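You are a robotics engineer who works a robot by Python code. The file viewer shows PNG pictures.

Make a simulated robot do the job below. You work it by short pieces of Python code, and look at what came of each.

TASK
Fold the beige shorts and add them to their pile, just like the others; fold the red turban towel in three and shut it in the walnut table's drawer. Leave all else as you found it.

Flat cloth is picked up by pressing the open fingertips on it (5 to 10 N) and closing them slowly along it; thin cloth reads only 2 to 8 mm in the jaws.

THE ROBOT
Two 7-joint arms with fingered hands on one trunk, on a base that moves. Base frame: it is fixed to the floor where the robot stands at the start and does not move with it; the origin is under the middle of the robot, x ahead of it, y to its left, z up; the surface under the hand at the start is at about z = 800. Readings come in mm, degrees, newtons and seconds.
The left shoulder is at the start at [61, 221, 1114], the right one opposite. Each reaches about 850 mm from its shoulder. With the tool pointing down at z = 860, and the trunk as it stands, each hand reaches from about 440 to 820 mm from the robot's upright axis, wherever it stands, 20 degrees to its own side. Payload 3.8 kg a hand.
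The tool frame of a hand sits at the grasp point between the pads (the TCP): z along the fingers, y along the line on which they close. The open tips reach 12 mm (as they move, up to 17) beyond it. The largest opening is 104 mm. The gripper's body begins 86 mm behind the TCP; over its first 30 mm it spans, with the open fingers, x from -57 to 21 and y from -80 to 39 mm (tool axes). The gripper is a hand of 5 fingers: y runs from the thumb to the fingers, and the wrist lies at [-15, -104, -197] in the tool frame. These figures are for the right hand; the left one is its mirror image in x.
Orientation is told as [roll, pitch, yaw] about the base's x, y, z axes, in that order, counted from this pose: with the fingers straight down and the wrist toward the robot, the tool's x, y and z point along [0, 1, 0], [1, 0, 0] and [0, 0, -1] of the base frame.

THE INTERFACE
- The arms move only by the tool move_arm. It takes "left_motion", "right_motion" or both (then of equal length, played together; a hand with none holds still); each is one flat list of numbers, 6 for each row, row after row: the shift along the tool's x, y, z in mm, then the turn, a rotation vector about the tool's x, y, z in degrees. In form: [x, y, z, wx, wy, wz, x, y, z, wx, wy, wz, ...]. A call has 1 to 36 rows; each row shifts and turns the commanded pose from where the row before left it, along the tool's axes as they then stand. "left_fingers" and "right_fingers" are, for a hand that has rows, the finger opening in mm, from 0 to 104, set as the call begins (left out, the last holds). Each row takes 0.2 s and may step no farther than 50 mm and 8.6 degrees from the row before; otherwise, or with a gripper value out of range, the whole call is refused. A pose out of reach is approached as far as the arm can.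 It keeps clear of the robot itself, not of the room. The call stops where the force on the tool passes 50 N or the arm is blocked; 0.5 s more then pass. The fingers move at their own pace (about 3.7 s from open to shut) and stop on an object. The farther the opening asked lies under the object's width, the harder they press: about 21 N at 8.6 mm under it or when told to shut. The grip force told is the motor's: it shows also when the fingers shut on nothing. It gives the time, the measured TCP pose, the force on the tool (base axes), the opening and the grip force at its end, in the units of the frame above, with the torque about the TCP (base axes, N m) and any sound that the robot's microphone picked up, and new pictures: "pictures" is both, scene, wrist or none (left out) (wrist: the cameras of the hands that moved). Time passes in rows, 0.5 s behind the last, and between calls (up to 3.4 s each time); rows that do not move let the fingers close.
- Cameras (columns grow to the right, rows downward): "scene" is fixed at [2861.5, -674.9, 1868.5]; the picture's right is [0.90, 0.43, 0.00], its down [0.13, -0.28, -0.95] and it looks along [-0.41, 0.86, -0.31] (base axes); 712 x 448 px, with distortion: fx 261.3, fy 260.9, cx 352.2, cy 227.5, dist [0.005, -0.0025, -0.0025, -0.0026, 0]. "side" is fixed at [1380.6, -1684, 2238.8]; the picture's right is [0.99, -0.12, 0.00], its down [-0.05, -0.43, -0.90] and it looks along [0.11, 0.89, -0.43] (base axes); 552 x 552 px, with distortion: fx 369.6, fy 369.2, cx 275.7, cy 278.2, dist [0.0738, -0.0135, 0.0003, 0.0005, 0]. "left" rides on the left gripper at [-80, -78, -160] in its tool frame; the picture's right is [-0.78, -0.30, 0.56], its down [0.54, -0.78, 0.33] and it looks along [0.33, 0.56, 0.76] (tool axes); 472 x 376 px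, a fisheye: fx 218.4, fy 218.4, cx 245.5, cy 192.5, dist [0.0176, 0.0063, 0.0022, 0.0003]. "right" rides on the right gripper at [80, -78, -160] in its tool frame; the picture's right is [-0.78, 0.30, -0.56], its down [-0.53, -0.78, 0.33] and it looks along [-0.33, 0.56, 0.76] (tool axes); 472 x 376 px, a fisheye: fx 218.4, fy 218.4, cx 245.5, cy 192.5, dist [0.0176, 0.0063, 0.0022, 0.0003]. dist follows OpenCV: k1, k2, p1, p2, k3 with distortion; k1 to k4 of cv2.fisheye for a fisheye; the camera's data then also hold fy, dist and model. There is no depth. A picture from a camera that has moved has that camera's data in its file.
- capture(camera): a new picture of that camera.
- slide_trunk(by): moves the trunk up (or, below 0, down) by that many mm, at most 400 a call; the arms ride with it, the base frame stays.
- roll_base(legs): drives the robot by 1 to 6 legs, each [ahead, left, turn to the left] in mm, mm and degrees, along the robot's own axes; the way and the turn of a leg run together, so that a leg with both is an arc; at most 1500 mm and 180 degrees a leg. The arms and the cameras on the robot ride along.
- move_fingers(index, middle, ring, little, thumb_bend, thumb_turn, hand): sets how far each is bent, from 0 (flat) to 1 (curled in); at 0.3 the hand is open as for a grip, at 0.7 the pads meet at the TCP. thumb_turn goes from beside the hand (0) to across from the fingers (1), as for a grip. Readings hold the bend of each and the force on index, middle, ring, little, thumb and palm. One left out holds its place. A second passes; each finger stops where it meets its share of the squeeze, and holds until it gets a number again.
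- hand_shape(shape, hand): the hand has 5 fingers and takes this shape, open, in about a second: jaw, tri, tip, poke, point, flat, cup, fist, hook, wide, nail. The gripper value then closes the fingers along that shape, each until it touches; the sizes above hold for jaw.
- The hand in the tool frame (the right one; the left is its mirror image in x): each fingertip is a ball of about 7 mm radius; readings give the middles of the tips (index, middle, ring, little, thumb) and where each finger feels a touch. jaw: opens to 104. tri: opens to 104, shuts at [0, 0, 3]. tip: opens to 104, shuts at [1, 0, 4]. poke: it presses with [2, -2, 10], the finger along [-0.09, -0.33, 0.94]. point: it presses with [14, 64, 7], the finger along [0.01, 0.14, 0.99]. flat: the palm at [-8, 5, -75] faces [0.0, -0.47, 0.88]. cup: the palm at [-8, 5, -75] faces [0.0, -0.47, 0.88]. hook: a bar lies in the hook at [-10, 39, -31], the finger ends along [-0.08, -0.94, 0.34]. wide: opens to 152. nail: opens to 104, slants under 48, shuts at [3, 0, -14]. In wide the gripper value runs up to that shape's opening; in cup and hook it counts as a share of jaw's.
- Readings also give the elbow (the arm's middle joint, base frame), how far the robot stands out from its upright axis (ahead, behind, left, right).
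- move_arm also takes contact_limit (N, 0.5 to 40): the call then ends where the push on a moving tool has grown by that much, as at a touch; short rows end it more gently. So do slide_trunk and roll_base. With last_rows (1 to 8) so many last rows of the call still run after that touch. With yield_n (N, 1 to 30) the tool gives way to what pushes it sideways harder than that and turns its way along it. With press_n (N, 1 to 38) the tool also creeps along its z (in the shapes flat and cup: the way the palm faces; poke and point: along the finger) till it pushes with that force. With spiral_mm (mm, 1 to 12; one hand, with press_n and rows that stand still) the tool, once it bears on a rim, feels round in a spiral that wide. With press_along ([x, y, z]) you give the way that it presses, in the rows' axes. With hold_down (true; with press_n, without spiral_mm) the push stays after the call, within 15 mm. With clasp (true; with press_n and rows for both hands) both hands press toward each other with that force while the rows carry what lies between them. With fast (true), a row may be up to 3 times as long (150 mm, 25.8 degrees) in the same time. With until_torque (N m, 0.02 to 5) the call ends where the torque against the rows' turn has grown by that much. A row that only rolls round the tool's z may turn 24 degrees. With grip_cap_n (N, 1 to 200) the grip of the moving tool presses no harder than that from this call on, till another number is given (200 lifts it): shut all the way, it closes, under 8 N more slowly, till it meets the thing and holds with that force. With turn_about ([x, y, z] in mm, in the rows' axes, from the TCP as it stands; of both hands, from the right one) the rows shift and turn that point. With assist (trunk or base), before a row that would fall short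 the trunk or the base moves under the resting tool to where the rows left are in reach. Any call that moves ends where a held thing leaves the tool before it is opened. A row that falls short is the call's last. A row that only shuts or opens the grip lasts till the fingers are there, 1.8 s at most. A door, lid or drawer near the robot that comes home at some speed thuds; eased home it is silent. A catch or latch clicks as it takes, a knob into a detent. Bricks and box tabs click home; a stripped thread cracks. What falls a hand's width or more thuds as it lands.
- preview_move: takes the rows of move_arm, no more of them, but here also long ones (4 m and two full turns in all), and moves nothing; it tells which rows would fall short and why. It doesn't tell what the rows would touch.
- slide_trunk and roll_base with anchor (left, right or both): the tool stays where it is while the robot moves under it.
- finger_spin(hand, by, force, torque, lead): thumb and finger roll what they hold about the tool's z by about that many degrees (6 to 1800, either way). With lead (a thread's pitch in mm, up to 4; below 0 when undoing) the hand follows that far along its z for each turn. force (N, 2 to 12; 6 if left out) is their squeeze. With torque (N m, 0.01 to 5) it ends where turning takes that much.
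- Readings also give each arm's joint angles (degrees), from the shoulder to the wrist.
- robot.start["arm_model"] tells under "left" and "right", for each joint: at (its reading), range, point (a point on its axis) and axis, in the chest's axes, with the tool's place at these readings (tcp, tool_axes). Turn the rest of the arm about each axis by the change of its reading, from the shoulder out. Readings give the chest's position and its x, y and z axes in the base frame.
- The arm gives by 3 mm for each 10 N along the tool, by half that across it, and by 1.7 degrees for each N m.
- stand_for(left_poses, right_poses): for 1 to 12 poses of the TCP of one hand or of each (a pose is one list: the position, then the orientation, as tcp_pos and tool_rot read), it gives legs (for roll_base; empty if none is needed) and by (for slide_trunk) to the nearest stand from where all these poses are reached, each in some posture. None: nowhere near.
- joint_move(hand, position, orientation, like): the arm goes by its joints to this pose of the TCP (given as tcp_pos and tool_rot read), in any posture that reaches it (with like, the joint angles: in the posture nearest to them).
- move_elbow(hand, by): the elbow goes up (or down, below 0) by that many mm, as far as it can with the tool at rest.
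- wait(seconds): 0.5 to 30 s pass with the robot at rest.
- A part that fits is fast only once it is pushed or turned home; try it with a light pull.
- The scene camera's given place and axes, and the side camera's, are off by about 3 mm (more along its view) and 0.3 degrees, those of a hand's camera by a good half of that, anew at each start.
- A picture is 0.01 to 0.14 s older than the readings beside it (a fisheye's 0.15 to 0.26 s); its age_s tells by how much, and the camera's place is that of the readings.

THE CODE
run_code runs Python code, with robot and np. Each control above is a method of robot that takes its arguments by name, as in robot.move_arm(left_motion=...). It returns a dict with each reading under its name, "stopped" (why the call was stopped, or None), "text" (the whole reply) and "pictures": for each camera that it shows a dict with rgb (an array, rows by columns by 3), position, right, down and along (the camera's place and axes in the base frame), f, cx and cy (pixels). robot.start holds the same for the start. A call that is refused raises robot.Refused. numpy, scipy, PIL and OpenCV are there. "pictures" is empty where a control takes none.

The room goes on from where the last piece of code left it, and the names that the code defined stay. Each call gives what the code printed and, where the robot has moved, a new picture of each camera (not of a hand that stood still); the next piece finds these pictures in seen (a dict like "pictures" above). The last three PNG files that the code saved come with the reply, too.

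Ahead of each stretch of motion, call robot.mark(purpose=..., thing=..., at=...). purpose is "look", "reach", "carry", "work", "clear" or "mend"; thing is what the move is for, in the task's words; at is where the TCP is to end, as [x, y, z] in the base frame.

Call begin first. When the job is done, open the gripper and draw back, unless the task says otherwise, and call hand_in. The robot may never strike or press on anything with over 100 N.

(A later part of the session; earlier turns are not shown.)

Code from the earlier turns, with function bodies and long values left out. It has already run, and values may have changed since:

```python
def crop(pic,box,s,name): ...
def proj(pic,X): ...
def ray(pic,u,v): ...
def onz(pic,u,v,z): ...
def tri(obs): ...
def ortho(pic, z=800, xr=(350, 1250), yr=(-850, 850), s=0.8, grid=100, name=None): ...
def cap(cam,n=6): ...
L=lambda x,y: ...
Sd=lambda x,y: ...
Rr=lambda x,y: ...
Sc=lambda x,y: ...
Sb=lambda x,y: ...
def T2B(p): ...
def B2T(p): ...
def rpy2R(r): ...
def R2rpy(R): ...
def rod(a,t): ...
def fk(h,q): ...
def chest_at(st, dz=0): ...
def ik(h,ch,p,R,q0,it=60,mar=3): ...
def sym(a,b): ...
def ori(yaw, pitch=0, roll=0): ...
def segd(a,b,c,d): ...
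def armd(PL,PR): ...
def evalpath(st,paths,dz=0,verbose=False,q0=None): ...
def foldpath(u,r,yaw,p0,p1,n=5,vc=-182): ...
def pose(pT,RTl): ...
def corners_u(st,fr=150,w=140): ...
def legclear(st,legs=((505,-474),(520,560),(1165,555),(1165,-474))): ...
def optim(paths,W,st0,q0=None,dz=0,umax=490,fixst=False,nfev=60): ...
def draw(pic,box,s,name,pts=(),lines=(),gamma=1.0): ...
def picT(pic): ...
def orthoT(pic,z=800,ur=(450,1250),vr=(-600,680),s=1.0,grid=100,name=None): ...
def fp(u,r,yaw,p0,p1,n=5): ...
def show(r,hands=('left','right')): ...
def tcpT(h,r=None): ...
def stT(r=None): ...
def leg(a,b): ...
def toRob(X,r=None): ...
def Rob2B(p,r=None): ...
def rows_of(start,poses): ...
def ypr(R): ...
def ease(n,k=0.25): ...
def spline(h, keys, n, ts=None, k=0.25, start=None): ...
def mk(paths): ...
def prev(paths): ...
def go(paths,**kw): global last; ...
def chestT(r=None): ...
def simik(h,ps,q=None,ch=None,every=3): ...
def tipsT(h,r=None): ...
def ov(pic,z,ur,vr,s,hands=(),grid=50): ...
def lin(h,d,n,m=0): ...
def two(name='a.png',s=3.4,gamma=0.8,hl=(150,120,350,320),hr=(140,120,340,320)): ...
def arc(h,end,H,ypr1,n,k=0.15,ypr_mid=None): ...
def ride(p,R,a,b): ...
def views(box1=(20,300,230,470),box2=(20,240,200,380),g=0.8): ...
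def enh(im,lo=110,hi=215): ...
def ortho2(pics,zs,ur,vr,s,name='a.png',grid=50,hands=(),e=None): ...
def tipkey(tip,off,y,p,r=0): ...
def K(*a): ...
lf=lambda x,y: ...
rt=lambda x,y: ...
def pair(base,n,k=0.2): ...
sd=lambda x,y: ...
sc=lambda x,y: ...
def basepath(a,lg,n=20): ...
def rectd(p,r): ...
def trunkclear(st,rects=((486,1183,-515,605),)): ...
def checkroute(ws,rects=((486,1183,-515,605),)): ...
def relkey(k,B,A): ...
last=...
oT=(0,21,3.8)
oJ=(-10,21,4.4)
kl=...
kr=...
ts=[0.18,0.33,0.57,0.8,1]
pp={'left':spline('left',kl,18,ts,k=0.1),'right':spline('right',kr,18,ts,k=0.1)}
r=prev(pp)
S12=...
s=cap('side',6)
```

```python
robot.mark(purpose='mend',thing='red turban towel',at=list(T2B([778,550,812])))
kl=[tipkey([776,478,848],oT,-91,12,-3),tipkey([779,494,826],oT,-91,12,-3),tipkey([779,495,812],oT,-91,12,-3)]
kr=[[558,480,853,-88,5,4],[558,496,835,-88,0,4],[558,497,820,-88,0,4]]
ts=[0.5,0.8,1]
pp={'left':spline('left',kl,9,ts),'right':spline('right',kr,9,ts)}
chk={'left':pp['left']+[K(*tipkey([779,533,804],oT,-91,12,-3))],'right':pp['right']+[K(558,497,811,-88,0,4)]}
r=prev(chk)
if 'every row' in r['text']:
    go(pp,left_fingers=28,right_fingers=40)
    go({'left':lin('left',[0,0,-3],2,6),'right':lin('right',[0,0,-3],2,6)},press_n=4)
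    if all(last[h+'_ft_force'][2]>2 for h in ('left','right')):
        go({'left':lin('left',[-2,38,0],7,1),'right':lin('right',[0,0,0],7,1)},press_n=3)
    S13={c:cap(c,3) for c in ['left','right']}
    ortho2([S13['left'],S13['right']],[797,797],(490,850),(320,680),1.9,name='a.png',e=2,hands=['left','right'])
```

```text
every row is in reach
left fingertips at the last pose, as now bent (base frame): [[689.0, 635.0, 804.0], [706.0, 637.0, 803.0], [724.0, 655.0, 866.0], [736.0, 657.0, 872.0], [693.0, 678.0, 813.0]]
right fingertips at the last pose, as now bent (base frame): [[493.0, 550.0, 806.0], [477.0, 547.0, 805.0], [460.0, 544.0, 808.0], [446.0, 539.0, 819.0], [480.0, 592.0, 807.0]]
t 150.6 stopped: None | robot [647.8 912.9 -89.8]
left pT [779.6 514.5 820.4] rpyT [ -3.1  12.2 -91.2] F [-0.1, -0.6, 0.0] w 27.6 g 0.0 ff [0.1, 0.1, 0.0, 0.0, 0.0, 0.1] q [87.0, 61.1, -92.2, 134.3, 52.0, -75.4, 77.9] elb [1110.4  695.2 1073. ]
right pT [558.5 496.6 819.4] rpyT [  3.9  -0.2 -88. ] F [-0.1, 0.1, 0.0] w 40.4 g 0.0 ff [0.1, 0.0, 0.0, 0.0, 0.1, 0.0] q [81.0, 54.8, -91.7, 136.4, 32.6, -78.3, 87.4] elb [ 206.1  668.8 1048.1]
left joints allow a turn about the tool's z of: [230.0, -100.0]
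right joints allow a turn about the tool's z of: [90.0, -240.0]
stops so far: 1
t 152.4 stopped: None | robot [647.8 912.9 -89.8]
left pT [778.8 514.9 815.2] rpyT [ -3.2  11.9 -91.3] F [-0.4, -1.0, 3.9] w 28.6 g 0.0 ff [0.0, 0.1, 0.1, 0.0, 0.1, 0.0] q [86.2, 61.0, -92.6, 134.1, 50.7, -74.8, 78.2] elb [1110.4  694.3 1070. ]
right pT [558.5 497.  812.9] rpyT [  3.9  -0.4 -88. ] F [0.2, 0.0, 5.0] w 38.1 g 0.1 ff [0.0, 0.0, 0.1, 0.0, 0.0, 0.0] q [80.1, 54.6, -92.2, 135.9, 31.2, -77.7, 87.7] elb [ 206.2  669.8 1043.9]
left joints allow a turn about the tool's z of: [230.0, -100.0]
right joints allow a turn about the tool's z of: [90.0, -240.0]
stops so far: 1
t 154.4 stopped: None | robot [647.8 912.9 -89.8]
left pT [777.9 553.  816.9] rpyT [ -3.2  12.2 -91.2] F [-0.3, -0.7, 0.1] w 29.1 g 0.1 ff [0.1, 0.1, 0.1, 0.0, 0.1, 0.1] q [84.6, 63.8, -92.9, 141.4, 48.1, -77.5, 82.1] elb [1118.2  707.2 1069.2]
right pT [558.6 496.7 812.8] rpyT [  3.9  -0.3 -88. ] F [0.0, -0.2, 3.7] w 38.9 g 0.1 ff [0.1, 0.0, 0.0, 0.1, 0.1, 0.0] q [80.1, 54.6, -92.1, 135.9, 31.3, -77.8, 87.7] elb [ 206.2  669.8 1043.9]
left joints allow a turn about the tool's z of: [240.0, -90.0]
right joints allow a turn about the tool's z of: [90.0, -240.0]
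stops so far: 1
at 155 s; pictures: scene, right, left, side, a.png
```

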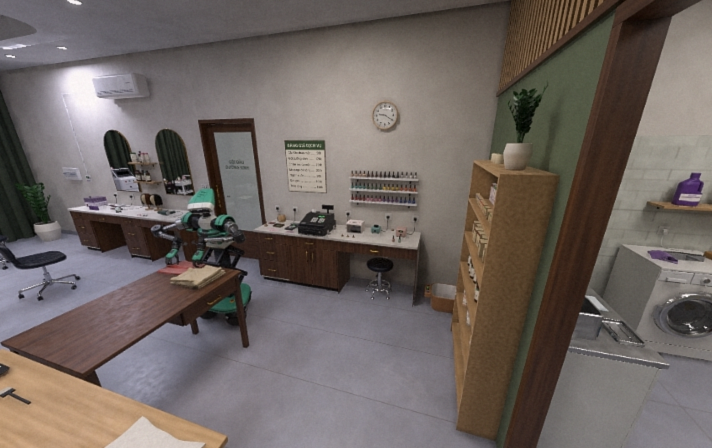

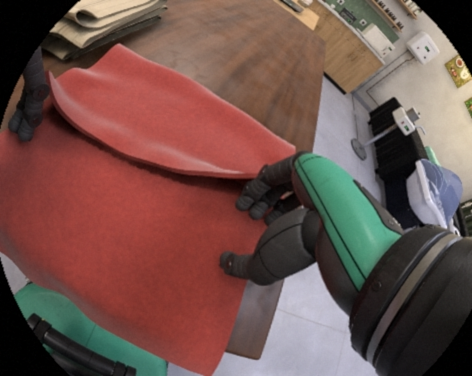

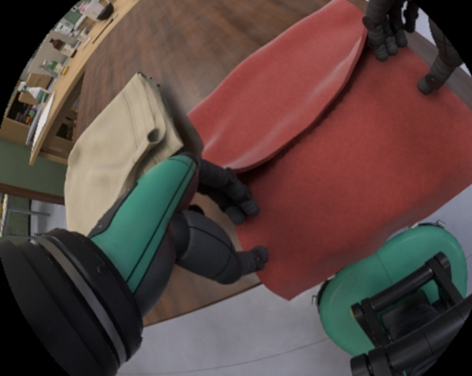

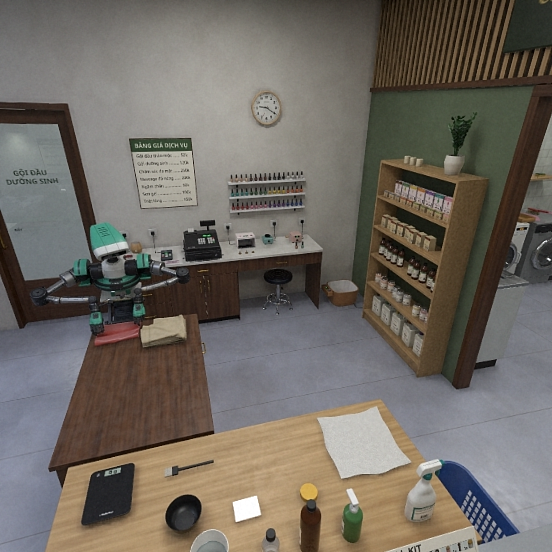

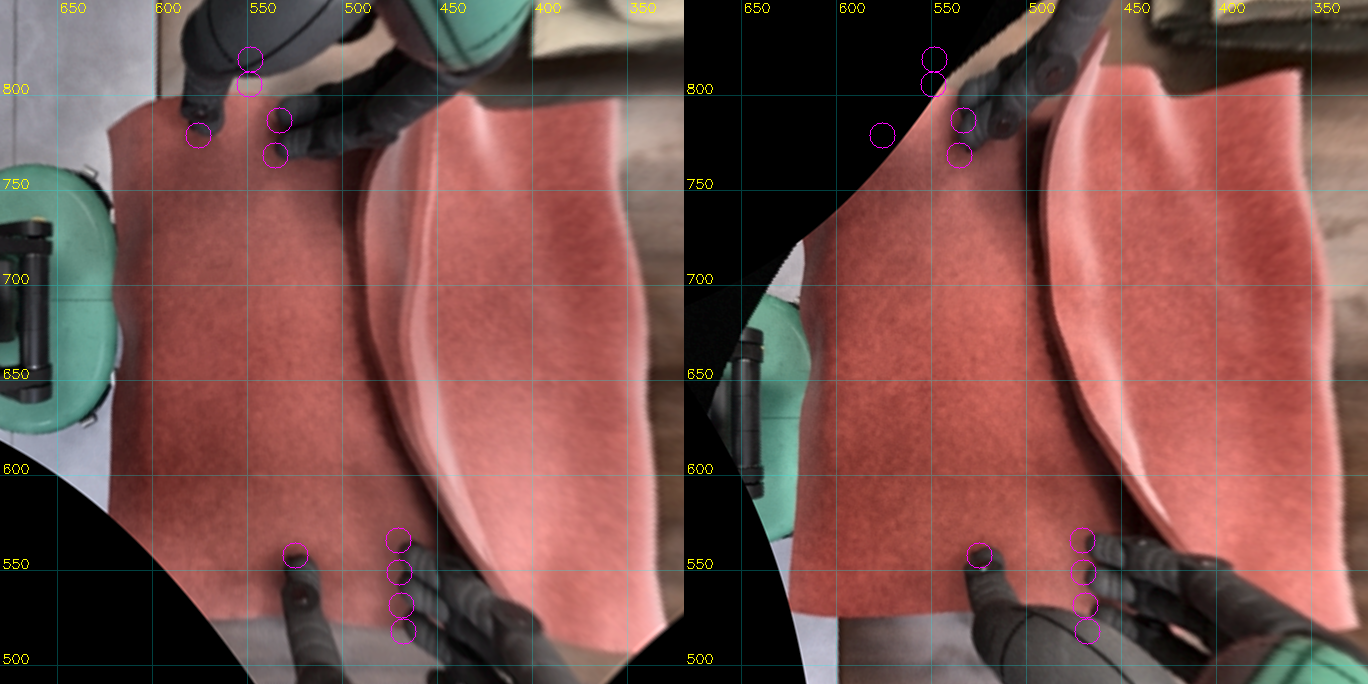

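```python
robot.mark(purpose='reach',thing='red turban towel',at=list(T2B([774,496,811])))
pp={'left':spline('left',[[777,543,820,-91,8,-3],[775,515,816.5,-91,1,-3],[774,497,815.5,-91,0,-3]],8,[0.25,0.7,1])}
go(pp,left_fingers=38)
go({'left':lin('left',[0,0,-2],2,5),'right':lin('right',[0,0,0],2,5)},press_n=6)
for h in ('left','right'):print(tipsT(h))
two('c.png',hl=(150,54,472,376),hr=(0,20,322,342),s=2.1,gamma=0.8)
p=cap('right',3);draw(p,(0,20,140,160),6,'a.png',gamma=0.8)
```

```text
t 157.0 stopped: None | robot [647.8 912.9 -89.8]
left pT [774.1 497.  815.3] rpyT [ -2.7   0.1 -91. ] F [-0.1, -0.4, -0.1] w 38.0 g 0.0 ff [0.0, 0.0, 0.1, 0.0, 0.0, 0.1] q [82.3, 61.2, -93.5, 137.5, 33.1, -74.5, 84.5] elb [1111.1  699.2 1058.8]
left joints allow a turn about the tool's z of: [240.0, -90.0]
stops so far: 1
t 158.9 stopped: None | robot [647.8 912.9 -89.8]
left pT [773.2 496.4 811.2] rpyT [ -2.7  -0.4 -91. ] F [0.3, -0.5, 7.1] w 35.9 g 0.1 ff [0.1, 0.0, 0.0, 0.0, 0.0, 0.0] q [81.5, 60.9, -93.7, 137.2, 31.7, -74.2, 84.9] elb [1109.8  698.3 1055.8]
right pT [558.6 496.9 812.3] rpyT [  3.9  -0.3 -88. ] F [-0.5, 0.4, 4.4] w 41.3 g 0.1 ff [0.1, 0.0, 0.0, 0.1, 0.0, 0.0] q [80.0, 54.5, -92.2, 135.8, 31.1, -77.7, 87.7] elb [ 206.2  669.8 1043.9]
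left joints allow a turn about the tool's z of: [240.0, -90.0]
right joints allow a turn about the tool's z of: [90.0, -240.0]
stops so far: 1
[[763.7 471.6 807.8]
 [781.1 470.5 806.8]
 [800.8 503.8 864.7]
 [813.6 505.  871.6]
 [773.5 523.7 808.5]]
[[565.4 470.7 809.5]
 [548.7 469.8 808. ]
 [531.1 469.1 810.3]
 [517.8 467.6 821.4]
 [557.5 524.9 808.8]]
at 159 s; pictures: scene, left, side, c.png, a.png
```

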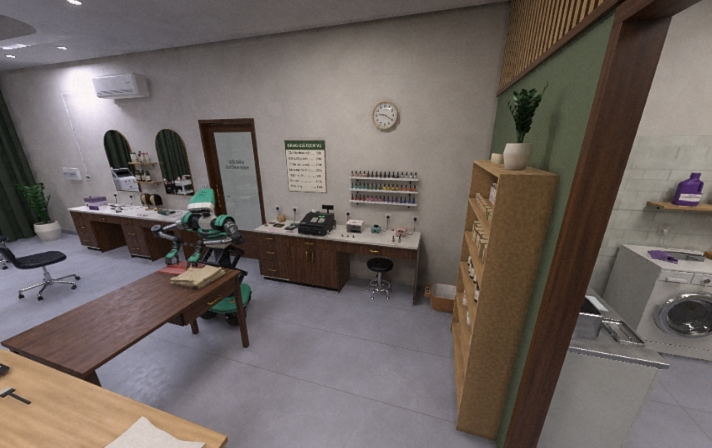

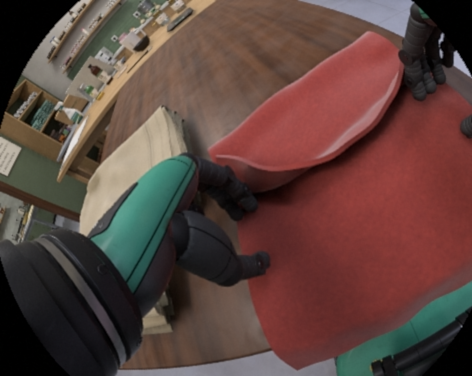

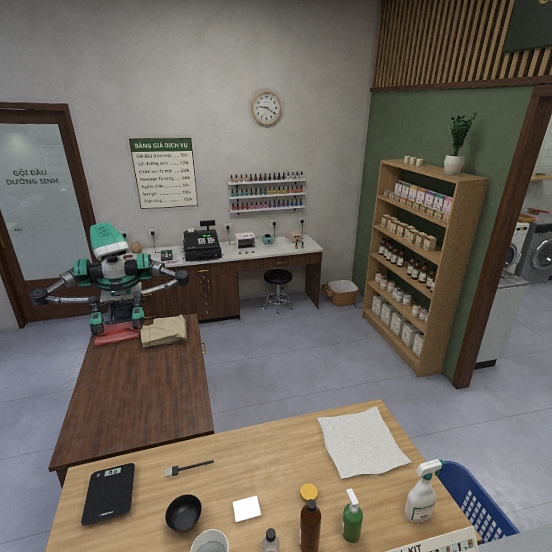

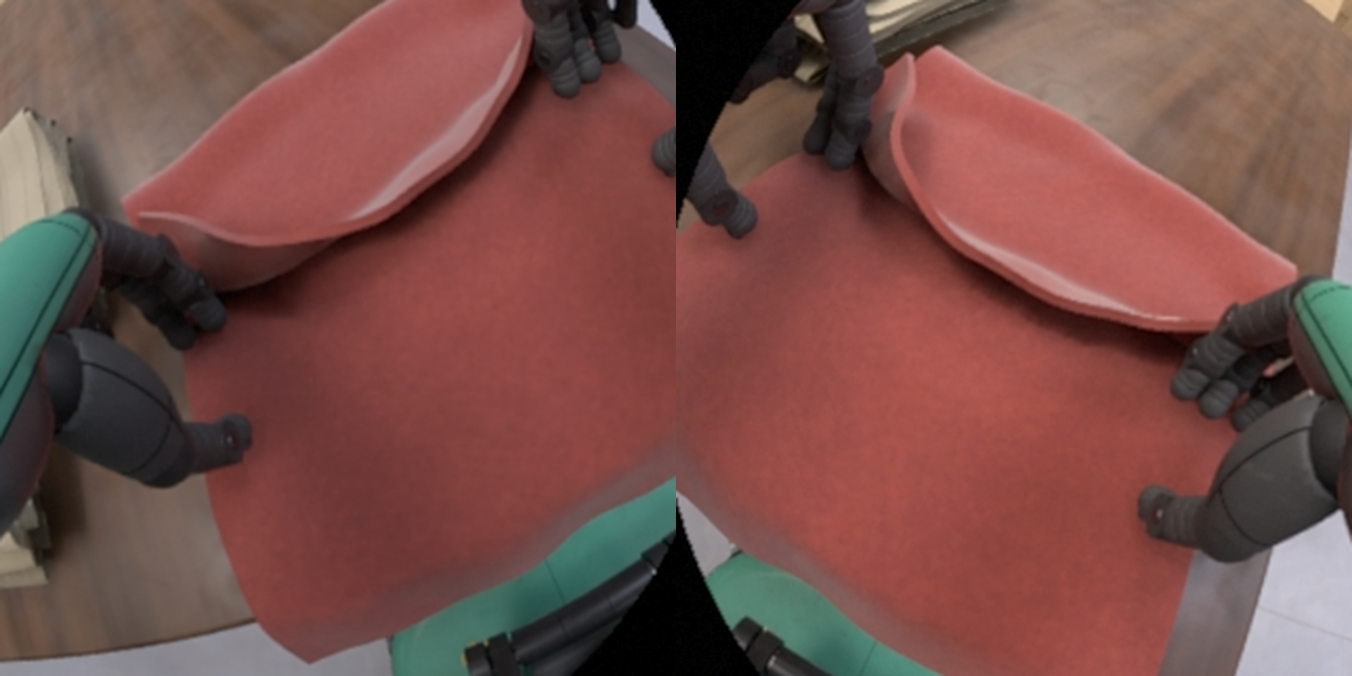

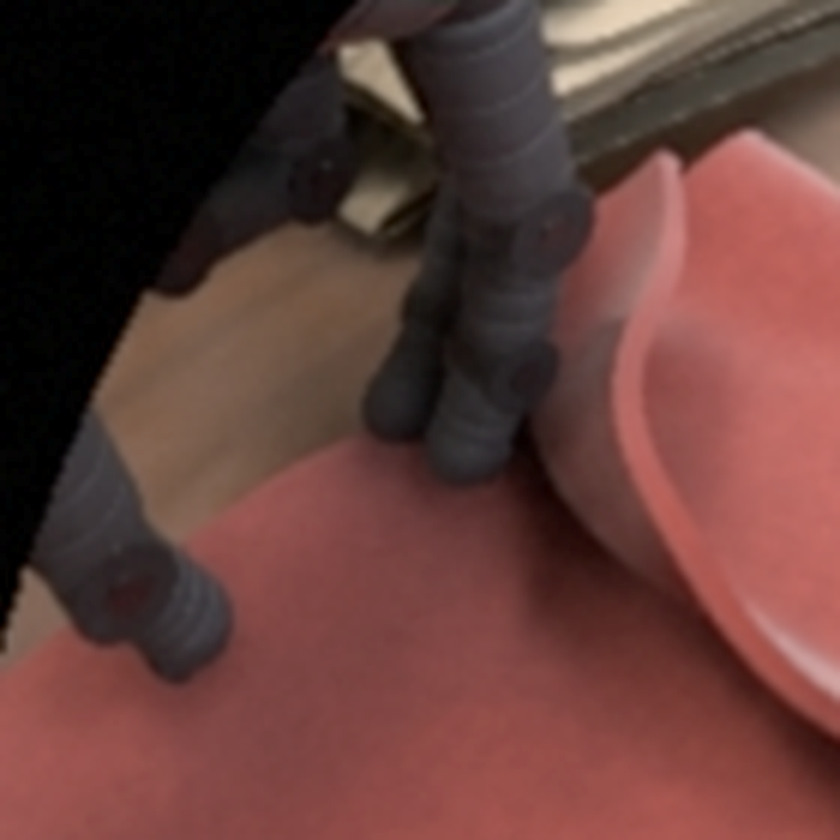

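```python
last=robot.move_arm(left_motion=[0]*6*10,right_motion=[0]*6*10,left_fingers=0,right_fingers=0,press_n=6);show(last)
two('c.png',s=3.2)
pL=tcpT('left')[0];pR=tcpT('right')[0];D=pL[0]-pR[0];print('gap',D)
def tw(base,n,k=0.2,ts=None,yaw=-90):
    # base: (u_mid, v_mid, z, pitch)
    e=np.array([-np.sin(np.radians(yaw)),np.cos(np.radians(yaw))])
    kl=[[u+e[0]*D/2,v+e[1]*D/2,z,yaw-1,p_,-3] for u,v,z,p_ in base];kr=[[u-e[0]*D/2,v-e[1]*D/2,z+2,yaw+2,p_,4] for u,v,z,p_ in base]
    if ts is None:
        d=np.linalg.norm(np.diff(np.array([tcpT('right')[0]]+[k_[:3] for k_ in kr]),axis=0),axis=1);ts=np.cumsum(d)/d.sum()
    return {'left':spline('left',kl,n,ts,k=k),'right':spline('right',kr,n,ts,k=k)}
D-=1
pp=tw([(664,475,880,0),(658,445,980,-3),(655,440,1112,-6)],20)
r=prev(pp)
```

```text
t 163.6 stopped: None | robot [647.8 912.9 -89.8]
left pT [772.7 496.7 811.6] rpyT [ -2.8  -0.3 -91. ] F [-2.2, 0.3, 4.3] w 0.0 g 21.6 ff [0.1, 0.0, 0.1, 0.0, 0.0, 0.0] q [81.5, 60.9, -93.6, 137.2, 31.9, -74.2, 84.8] elb [1109.8  698.3 1055.8]
right pT [558.8 497.  813.3] rpyT [  4.   -0.4 -88. ] F [0.0, -0.2, 5.1] w 0.0 g 21.0 ff [0.1, 0.0, 0.1, 0.1, 0.1, 0.1] q [79.9, 54.5, -91.9, 135.9, 31.2, -77.9, 87.6] elb [ 206.2  669.8 1043.9]
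left joints allow a turn about the tool's z of: [240.0, -90.0]
right joints allow a turn about the tool's z of: [90.0, -240.0]
stops so far: 1
gap 213.94341024466075
every row is in reach
left fingertips at the last pose, as now bent (base frame): [[682.0, 537.0, 1106.0], [706.0, 541.0, 1106.0], [721.0, 556.0, 1172.0], [733.0, 558.0, 1176.0], [693.0, 550.0, 1105.0]]
right fingertips at the last pose, as now bent (base frame): [[487.0, 509.0, 1108.0], [472.0, 505.0, 1108.0], [454.0, 506.0, 1109.0], [439.0, 502.0, 1120.0], [480.0, 522.0, 1106.0]]
at 164 s; pictures: scene, right, left, side, c.png
```

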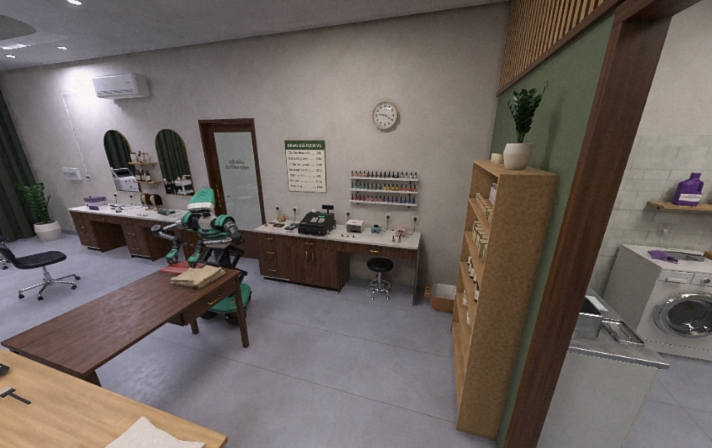

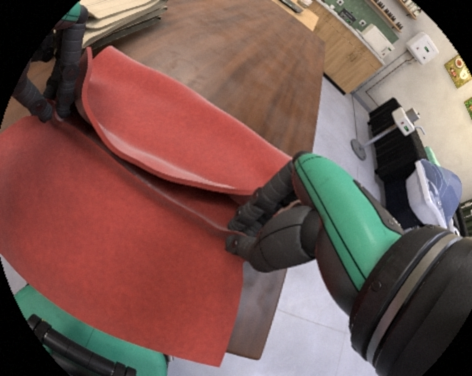

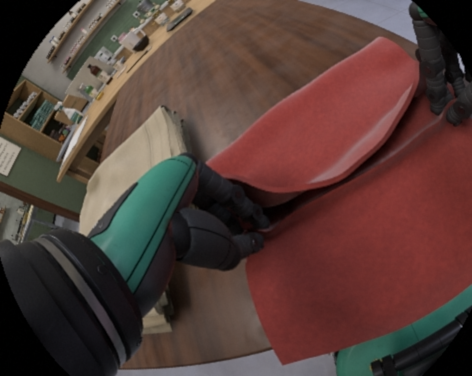

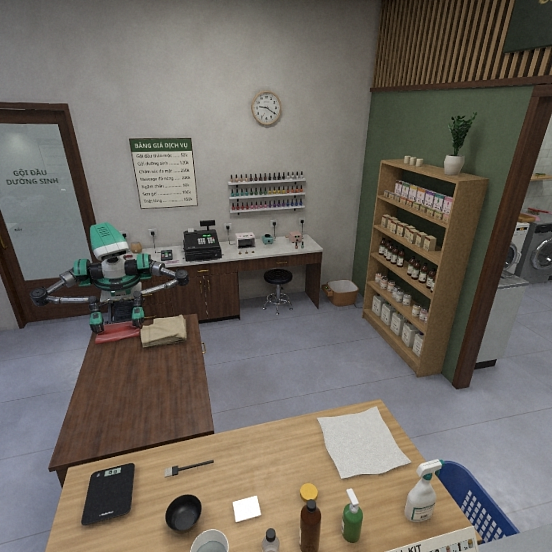

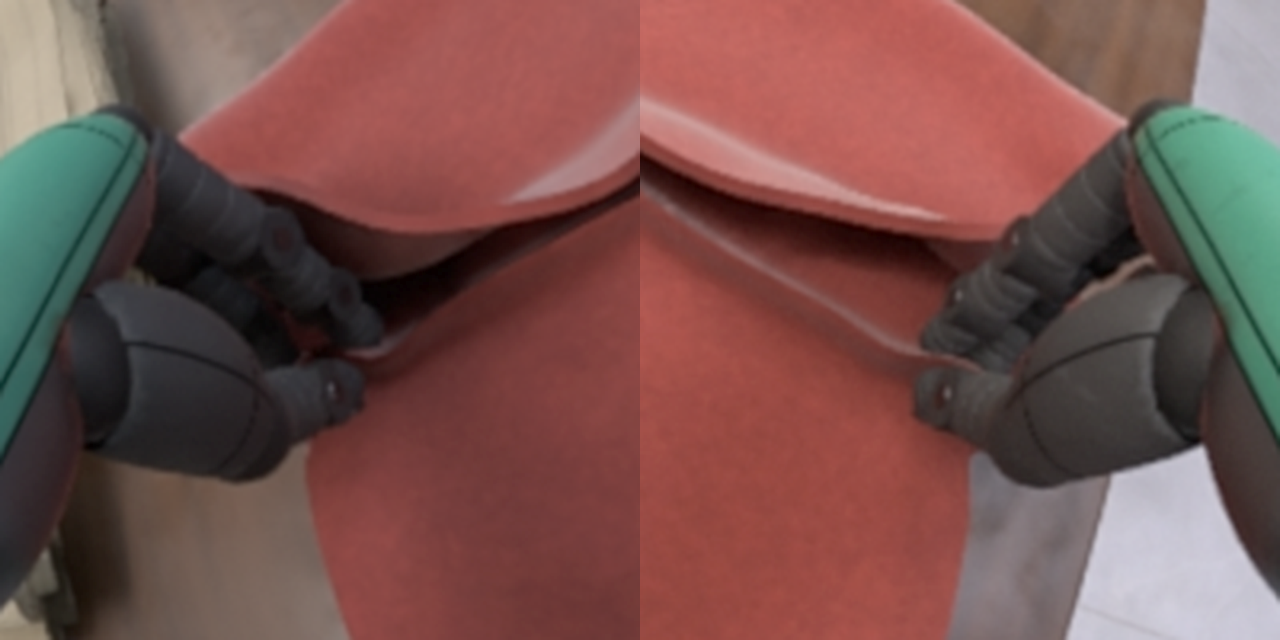

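```python
robot.mark(purpose='work',thing='red turban towel',at=list(T2B([761,440,1112])))
go(pp);s,t=views((60,260,180,370),(110,220,230,310))
S14={c:cap(c,3) for c in ['left','right']}
two('c.png',hl=(100,4,472,376),hr=(0,4,372,376),s=1.8)
```

```text
t 168.0 stopped: None | robot [647.8 912.9 -89.8]
left pT [ 762.3  439.6 1108.9] rpyT [ -2.8  -5.7 -90.8] F [-0.9, -0.7, -0.4] w 0.0 g 20.5 ff [0.0, 0.0, 0.0, 0.0, 0.0, 0.1] q [111.2, 50.2, -67.6, 122.1, 72.9, -95.0, 67.6] elb [1076.6  654.4 1163. ]
right pT [ 548.7  438.8 1111.2] rpyT [  4.3  -5.6 -88.1] F [0.8, 0.2, -0.5] w 0.0 g 20.9 ff [0.0, 0.0, 0.0, 0.1, 0.0, 0.0] q [109.2, 48.4, -65.2, 121.6, 72.3, -95.7, 68.5] elb [ 226.4  640.6 1157.9]
left joints allow a turn about the tool's z of: [210.0, -140.0]
right joints allow a turn about the tool's z of: [140.0, -210.0]
stops so far: 1
at 169 s; pictures: scene, right, left, side, a.png, b.png, c.png
```

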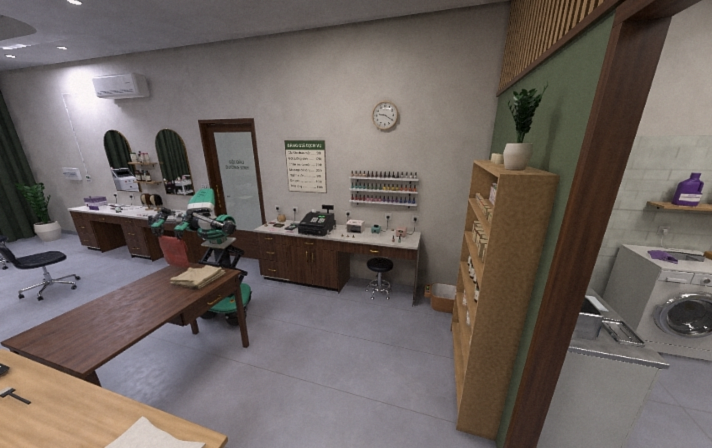

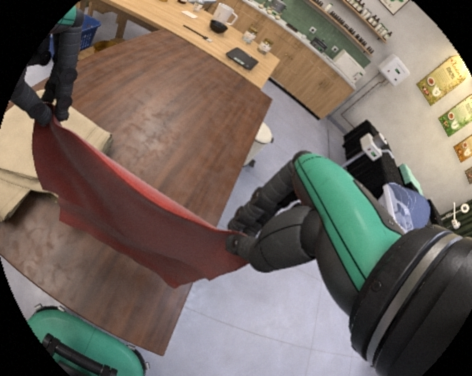

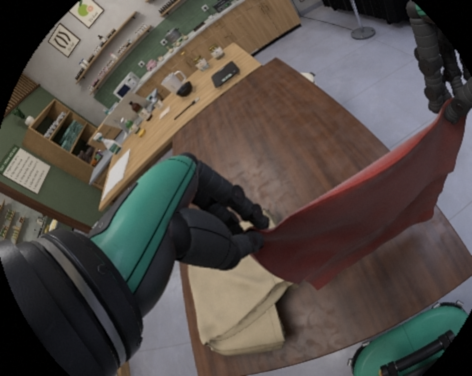

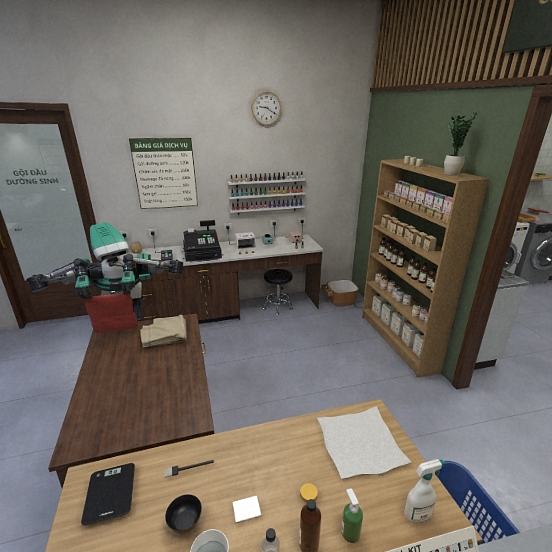

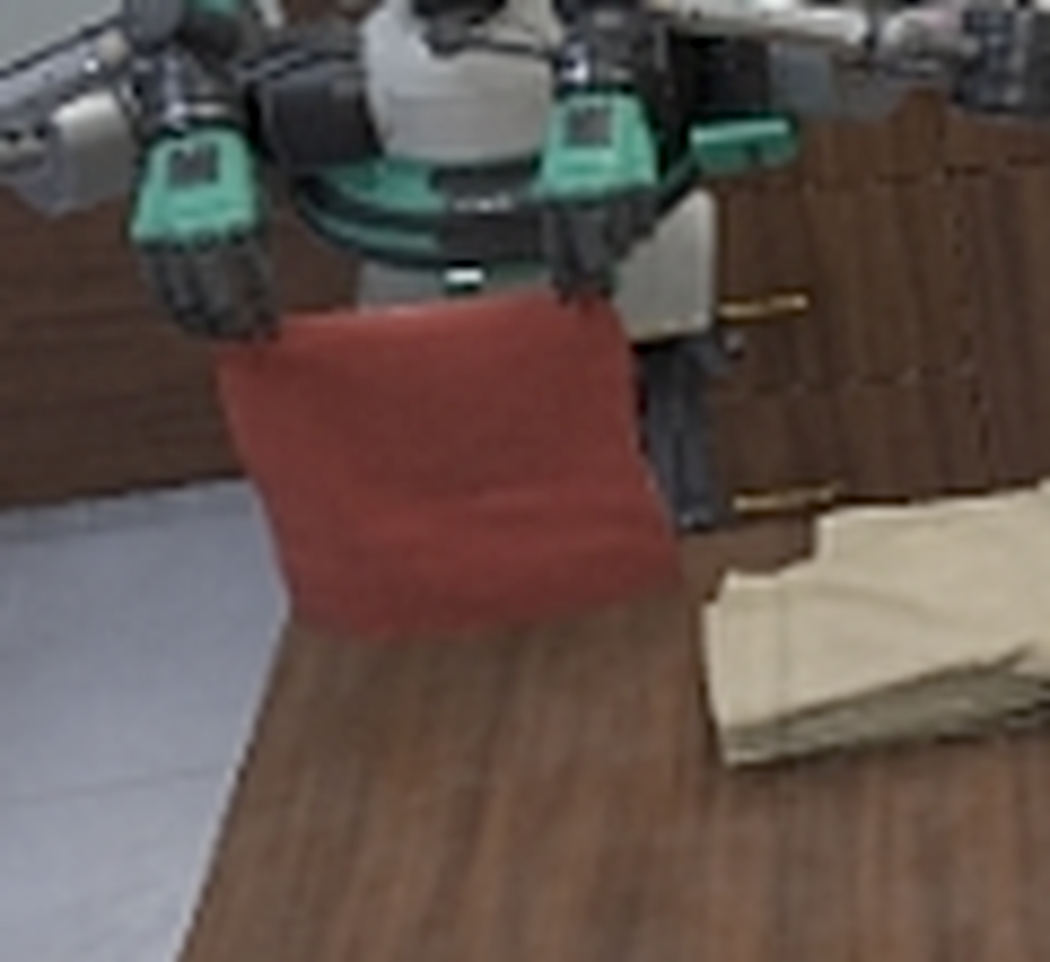

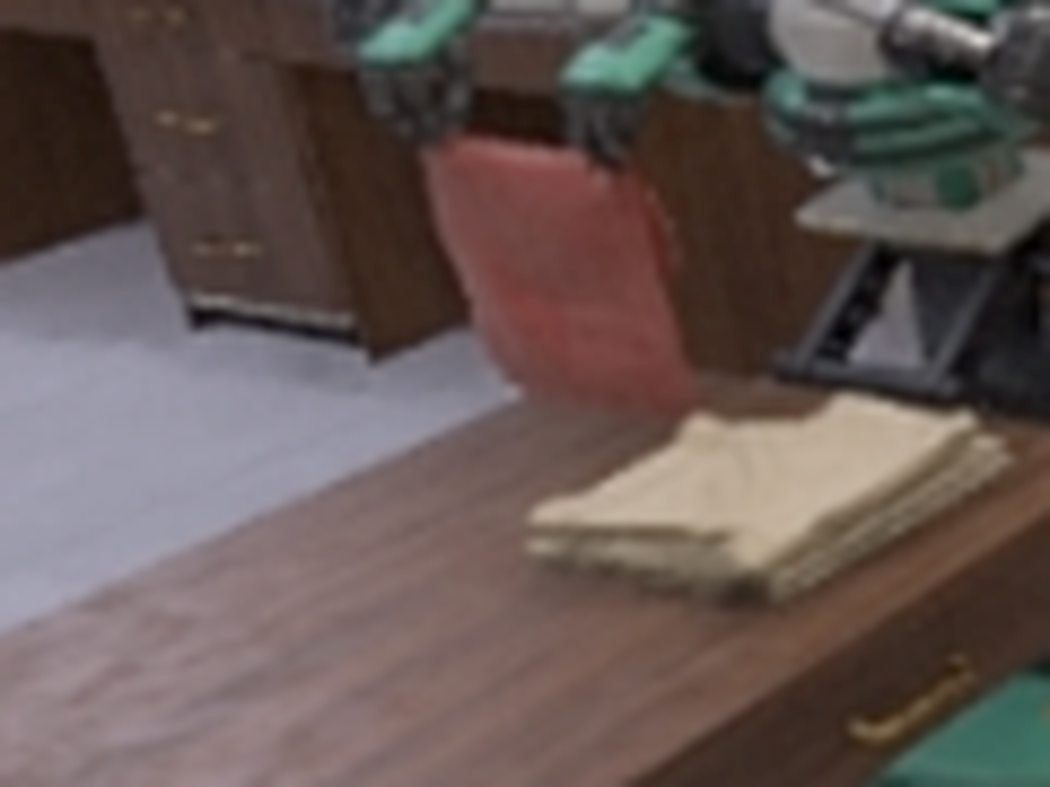

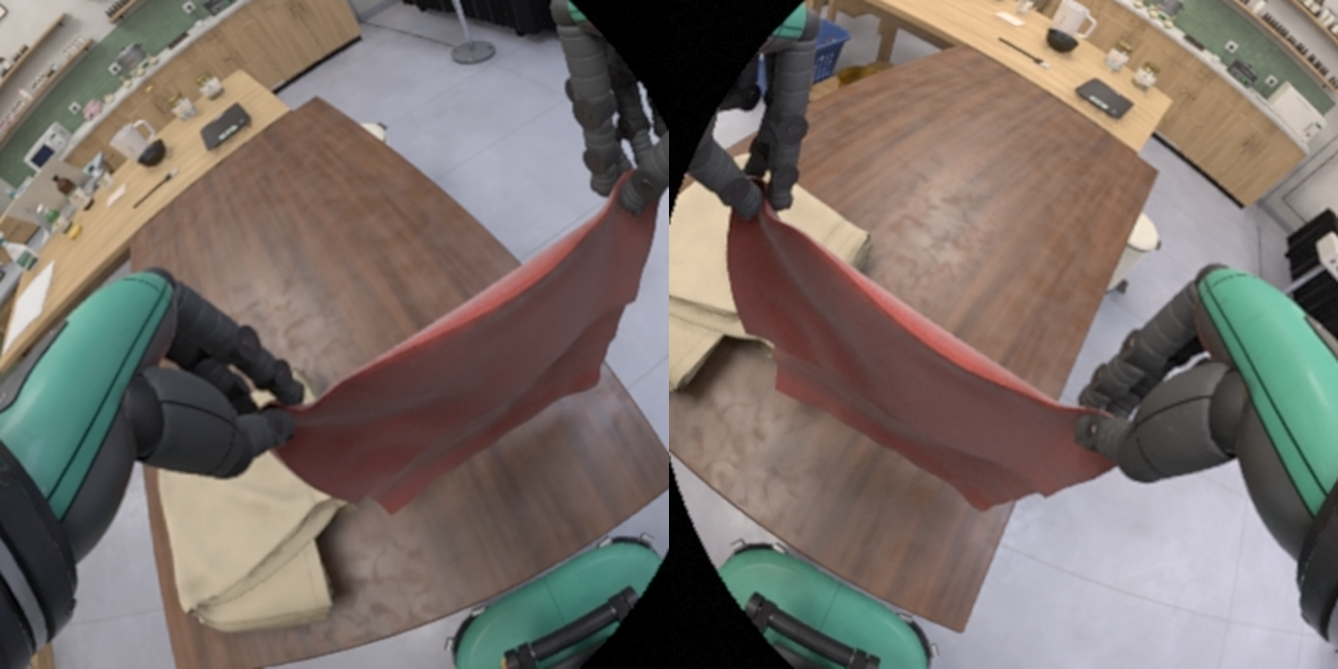

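```python
lf=lambda x,y:(S14['left'],100+x/1.8-.5,4+y/1.8-.5);rt=lambda x,y:(S14['right'],(x-669)/1.8-.5,4+y/1.8-.5)
sd=lambda x,y:(s,60+x/8.75-.5,260+y/8.75-.5);sc=lambda x,y:(t,110+x/8.75-.5,220+y/8.75-.5)
for nm,o in [('long L',[lf(391,514),rt(776,389)]),('long L f',[sd(681,580),sc(700,405)]),('long L all',[lf(391,514),rt(776,389),sd(681,580),sc(700,405)]),('long R',[lf(597,385),rt(982,510)]),('long R all',[lf(597,385),rt(982,510),sd(293,615)]),('short R',[lf(634,302),rt(1046,497)]),('short L',[lf(356,503),rt(746,335)]),('short L f',[lf(356,503),rt(746,335),sc(680,262)])]:
    X,e=tri(o);print(nm,B2T(X),e)
draw(S14['left'],(230,150,472,300),4.3,'a.png',gamma=0.7);draw(S14['right'],(20,150,262,300),4.3,'b.png',gamma=0.7)
```

```text
long L [788.2 466.4 840. ] [array([0.7, 0.8]), array([ 0.4, -1.1])]
long L f [782.8 464.8 845.9] [array([0.1, 0.1]), array([-0. , -0.1])]
long L all [784.6 466.3 846.1] [array([ 1.5, -0.2]), array([ 1.2, -1.2]), array([ 0.3, -0.1]), array([ 0.3, -0.1])]
long R [531.2 460.8 839.8] [array([ 0.1, -0. ]), array([-0. , -0.1])]
long R all [528.9 463.2 860.1] [array([ 3.8, -3.5]), array([3.1, 0.9]), array([2.6, 0.2])]
short R [515.  452.5 977.2] [array([0.1, 0.1]), array([ 0. , -0.2])]
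short L [776.7 471.2 983.4] [array([0.9, 1.3]), array([ 0.7, -1.5])]
short L f [775.2 475.1 991.4] [array([0.9, 3.1]), array([-1.8, -1.5]), array([-0.7,  0.2])]
at 169 s; pictures: a.png, b.png
```

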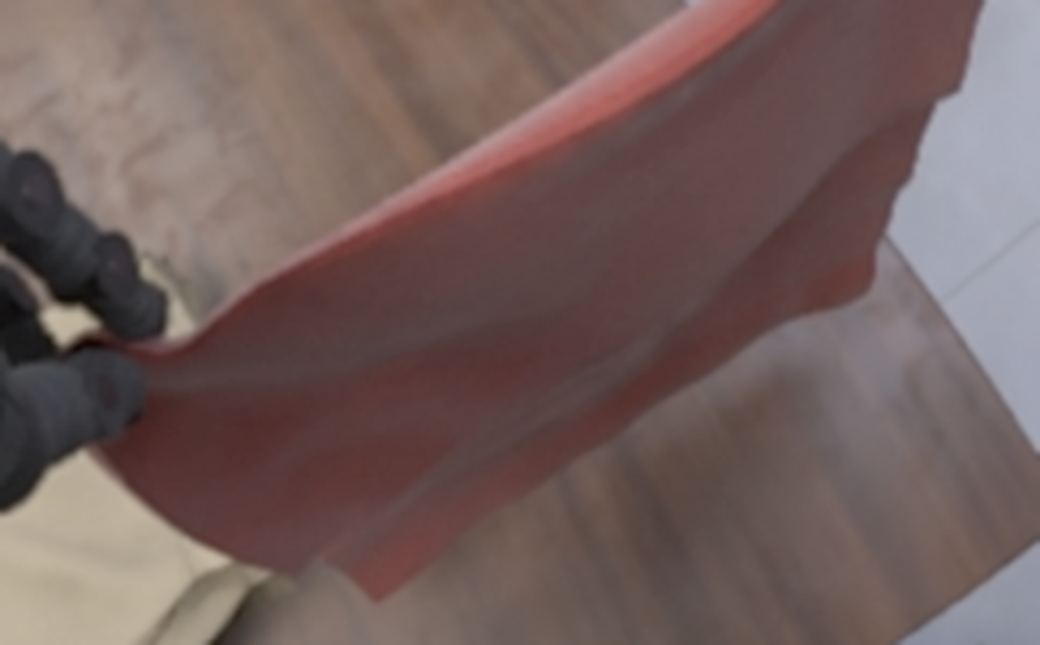

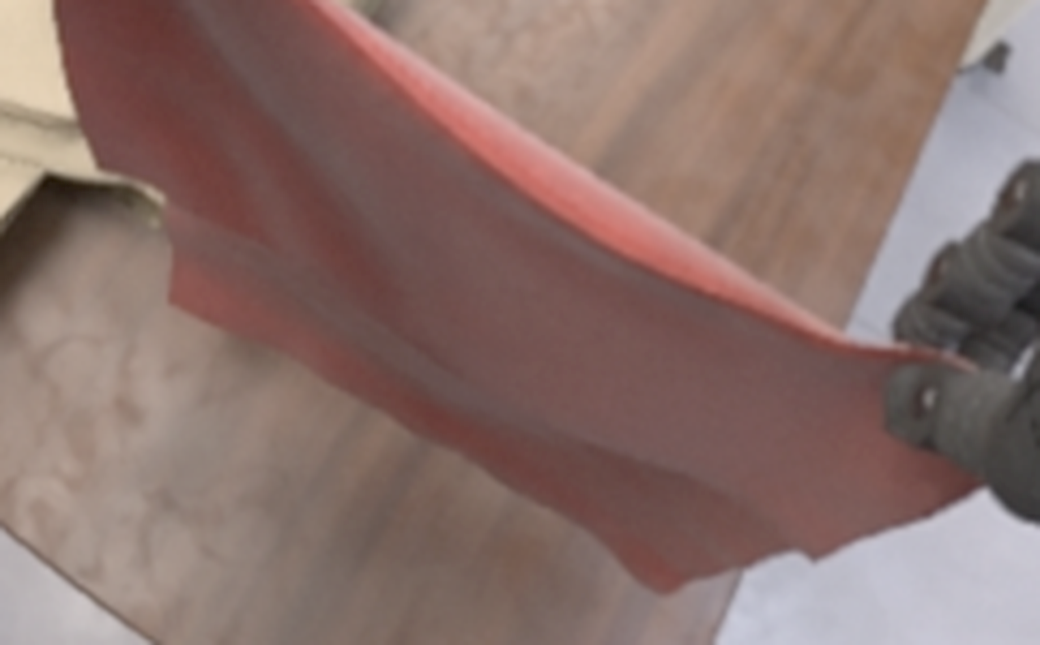

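```python
robot.mark(purpose='work',thing='red turban towel',at=list(T2B([761,322,940])))
pp=tw([(655,436,1066,-5),(655,408,1042,-4),(655,368,997,-2),(655,322,940,0)],16)
r=prev(pp)
if 'every row' in r['text']:
    go(pp);s,t=views((60,280,180,370),(120,230,230,310))
    S15={c:cap(c,3) for c in ['left','right']}
    ortho2([S15['left'],S15['right']],[798,798],(480,840),(220,560),1.9,name='c.png',e=2,hands=['left','right'])
```

```text
every row is in reach
left fingertips at the last pose, as now bent (base frame): [[697.0, 420.0, 937.0], [721.0, 424.0, 936.0], [737.0, 432.0, 1004.0], [749.0, 434.0, 1008.0], [708.0, 432.0, 937.0]]
right fingertips at the last pose, as now bent (base frame): [[503.0, 393.0, 938.0], [488.0, 389.0, 938.0], [470.0, 390.0, 940.0], [455.0, 385.0, 951.0], [496.0, 407.0, 939.0]]
t 173.1 stopped: None | robot [647.8 912.9 -89.8]
left pT [760.5 321.4 940.2] rpyT [ -3.1  -0.5 -91.2] F [-0.4, -0.3, -0.2] w 0.0 g 20.6 ff [0.0, 0.1, 0.1, 0.0, 0.0, 0.0] q [95.6, 43.4, -80.5, 102.3, 57.6, -74.2, 60.4] elb [1049.3  624.9 1098.1]
right pT [548.4 321.9 942.6] rpyT [  3.7  -0.2 -87.8] F [0.1, 0.2, -0.1] w 0.0 g 21.2 ff [0.0, 0.0, 0.0, 0.0, 0.0, 0.1] q [94.1, 42.5, -78.2, 102.3, 57.2, -75.5, 60.2] elb [ 251.2  617.  1093. ]
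left joints allow a turn about the tool's z of: [130.0, -130.0]
right joints allow a turn about the tool's z of: [130.0, -130.0]
stops so far: 1
at 174 s; pictures: scene, right, left, side, a.png, b.png, c.png
```

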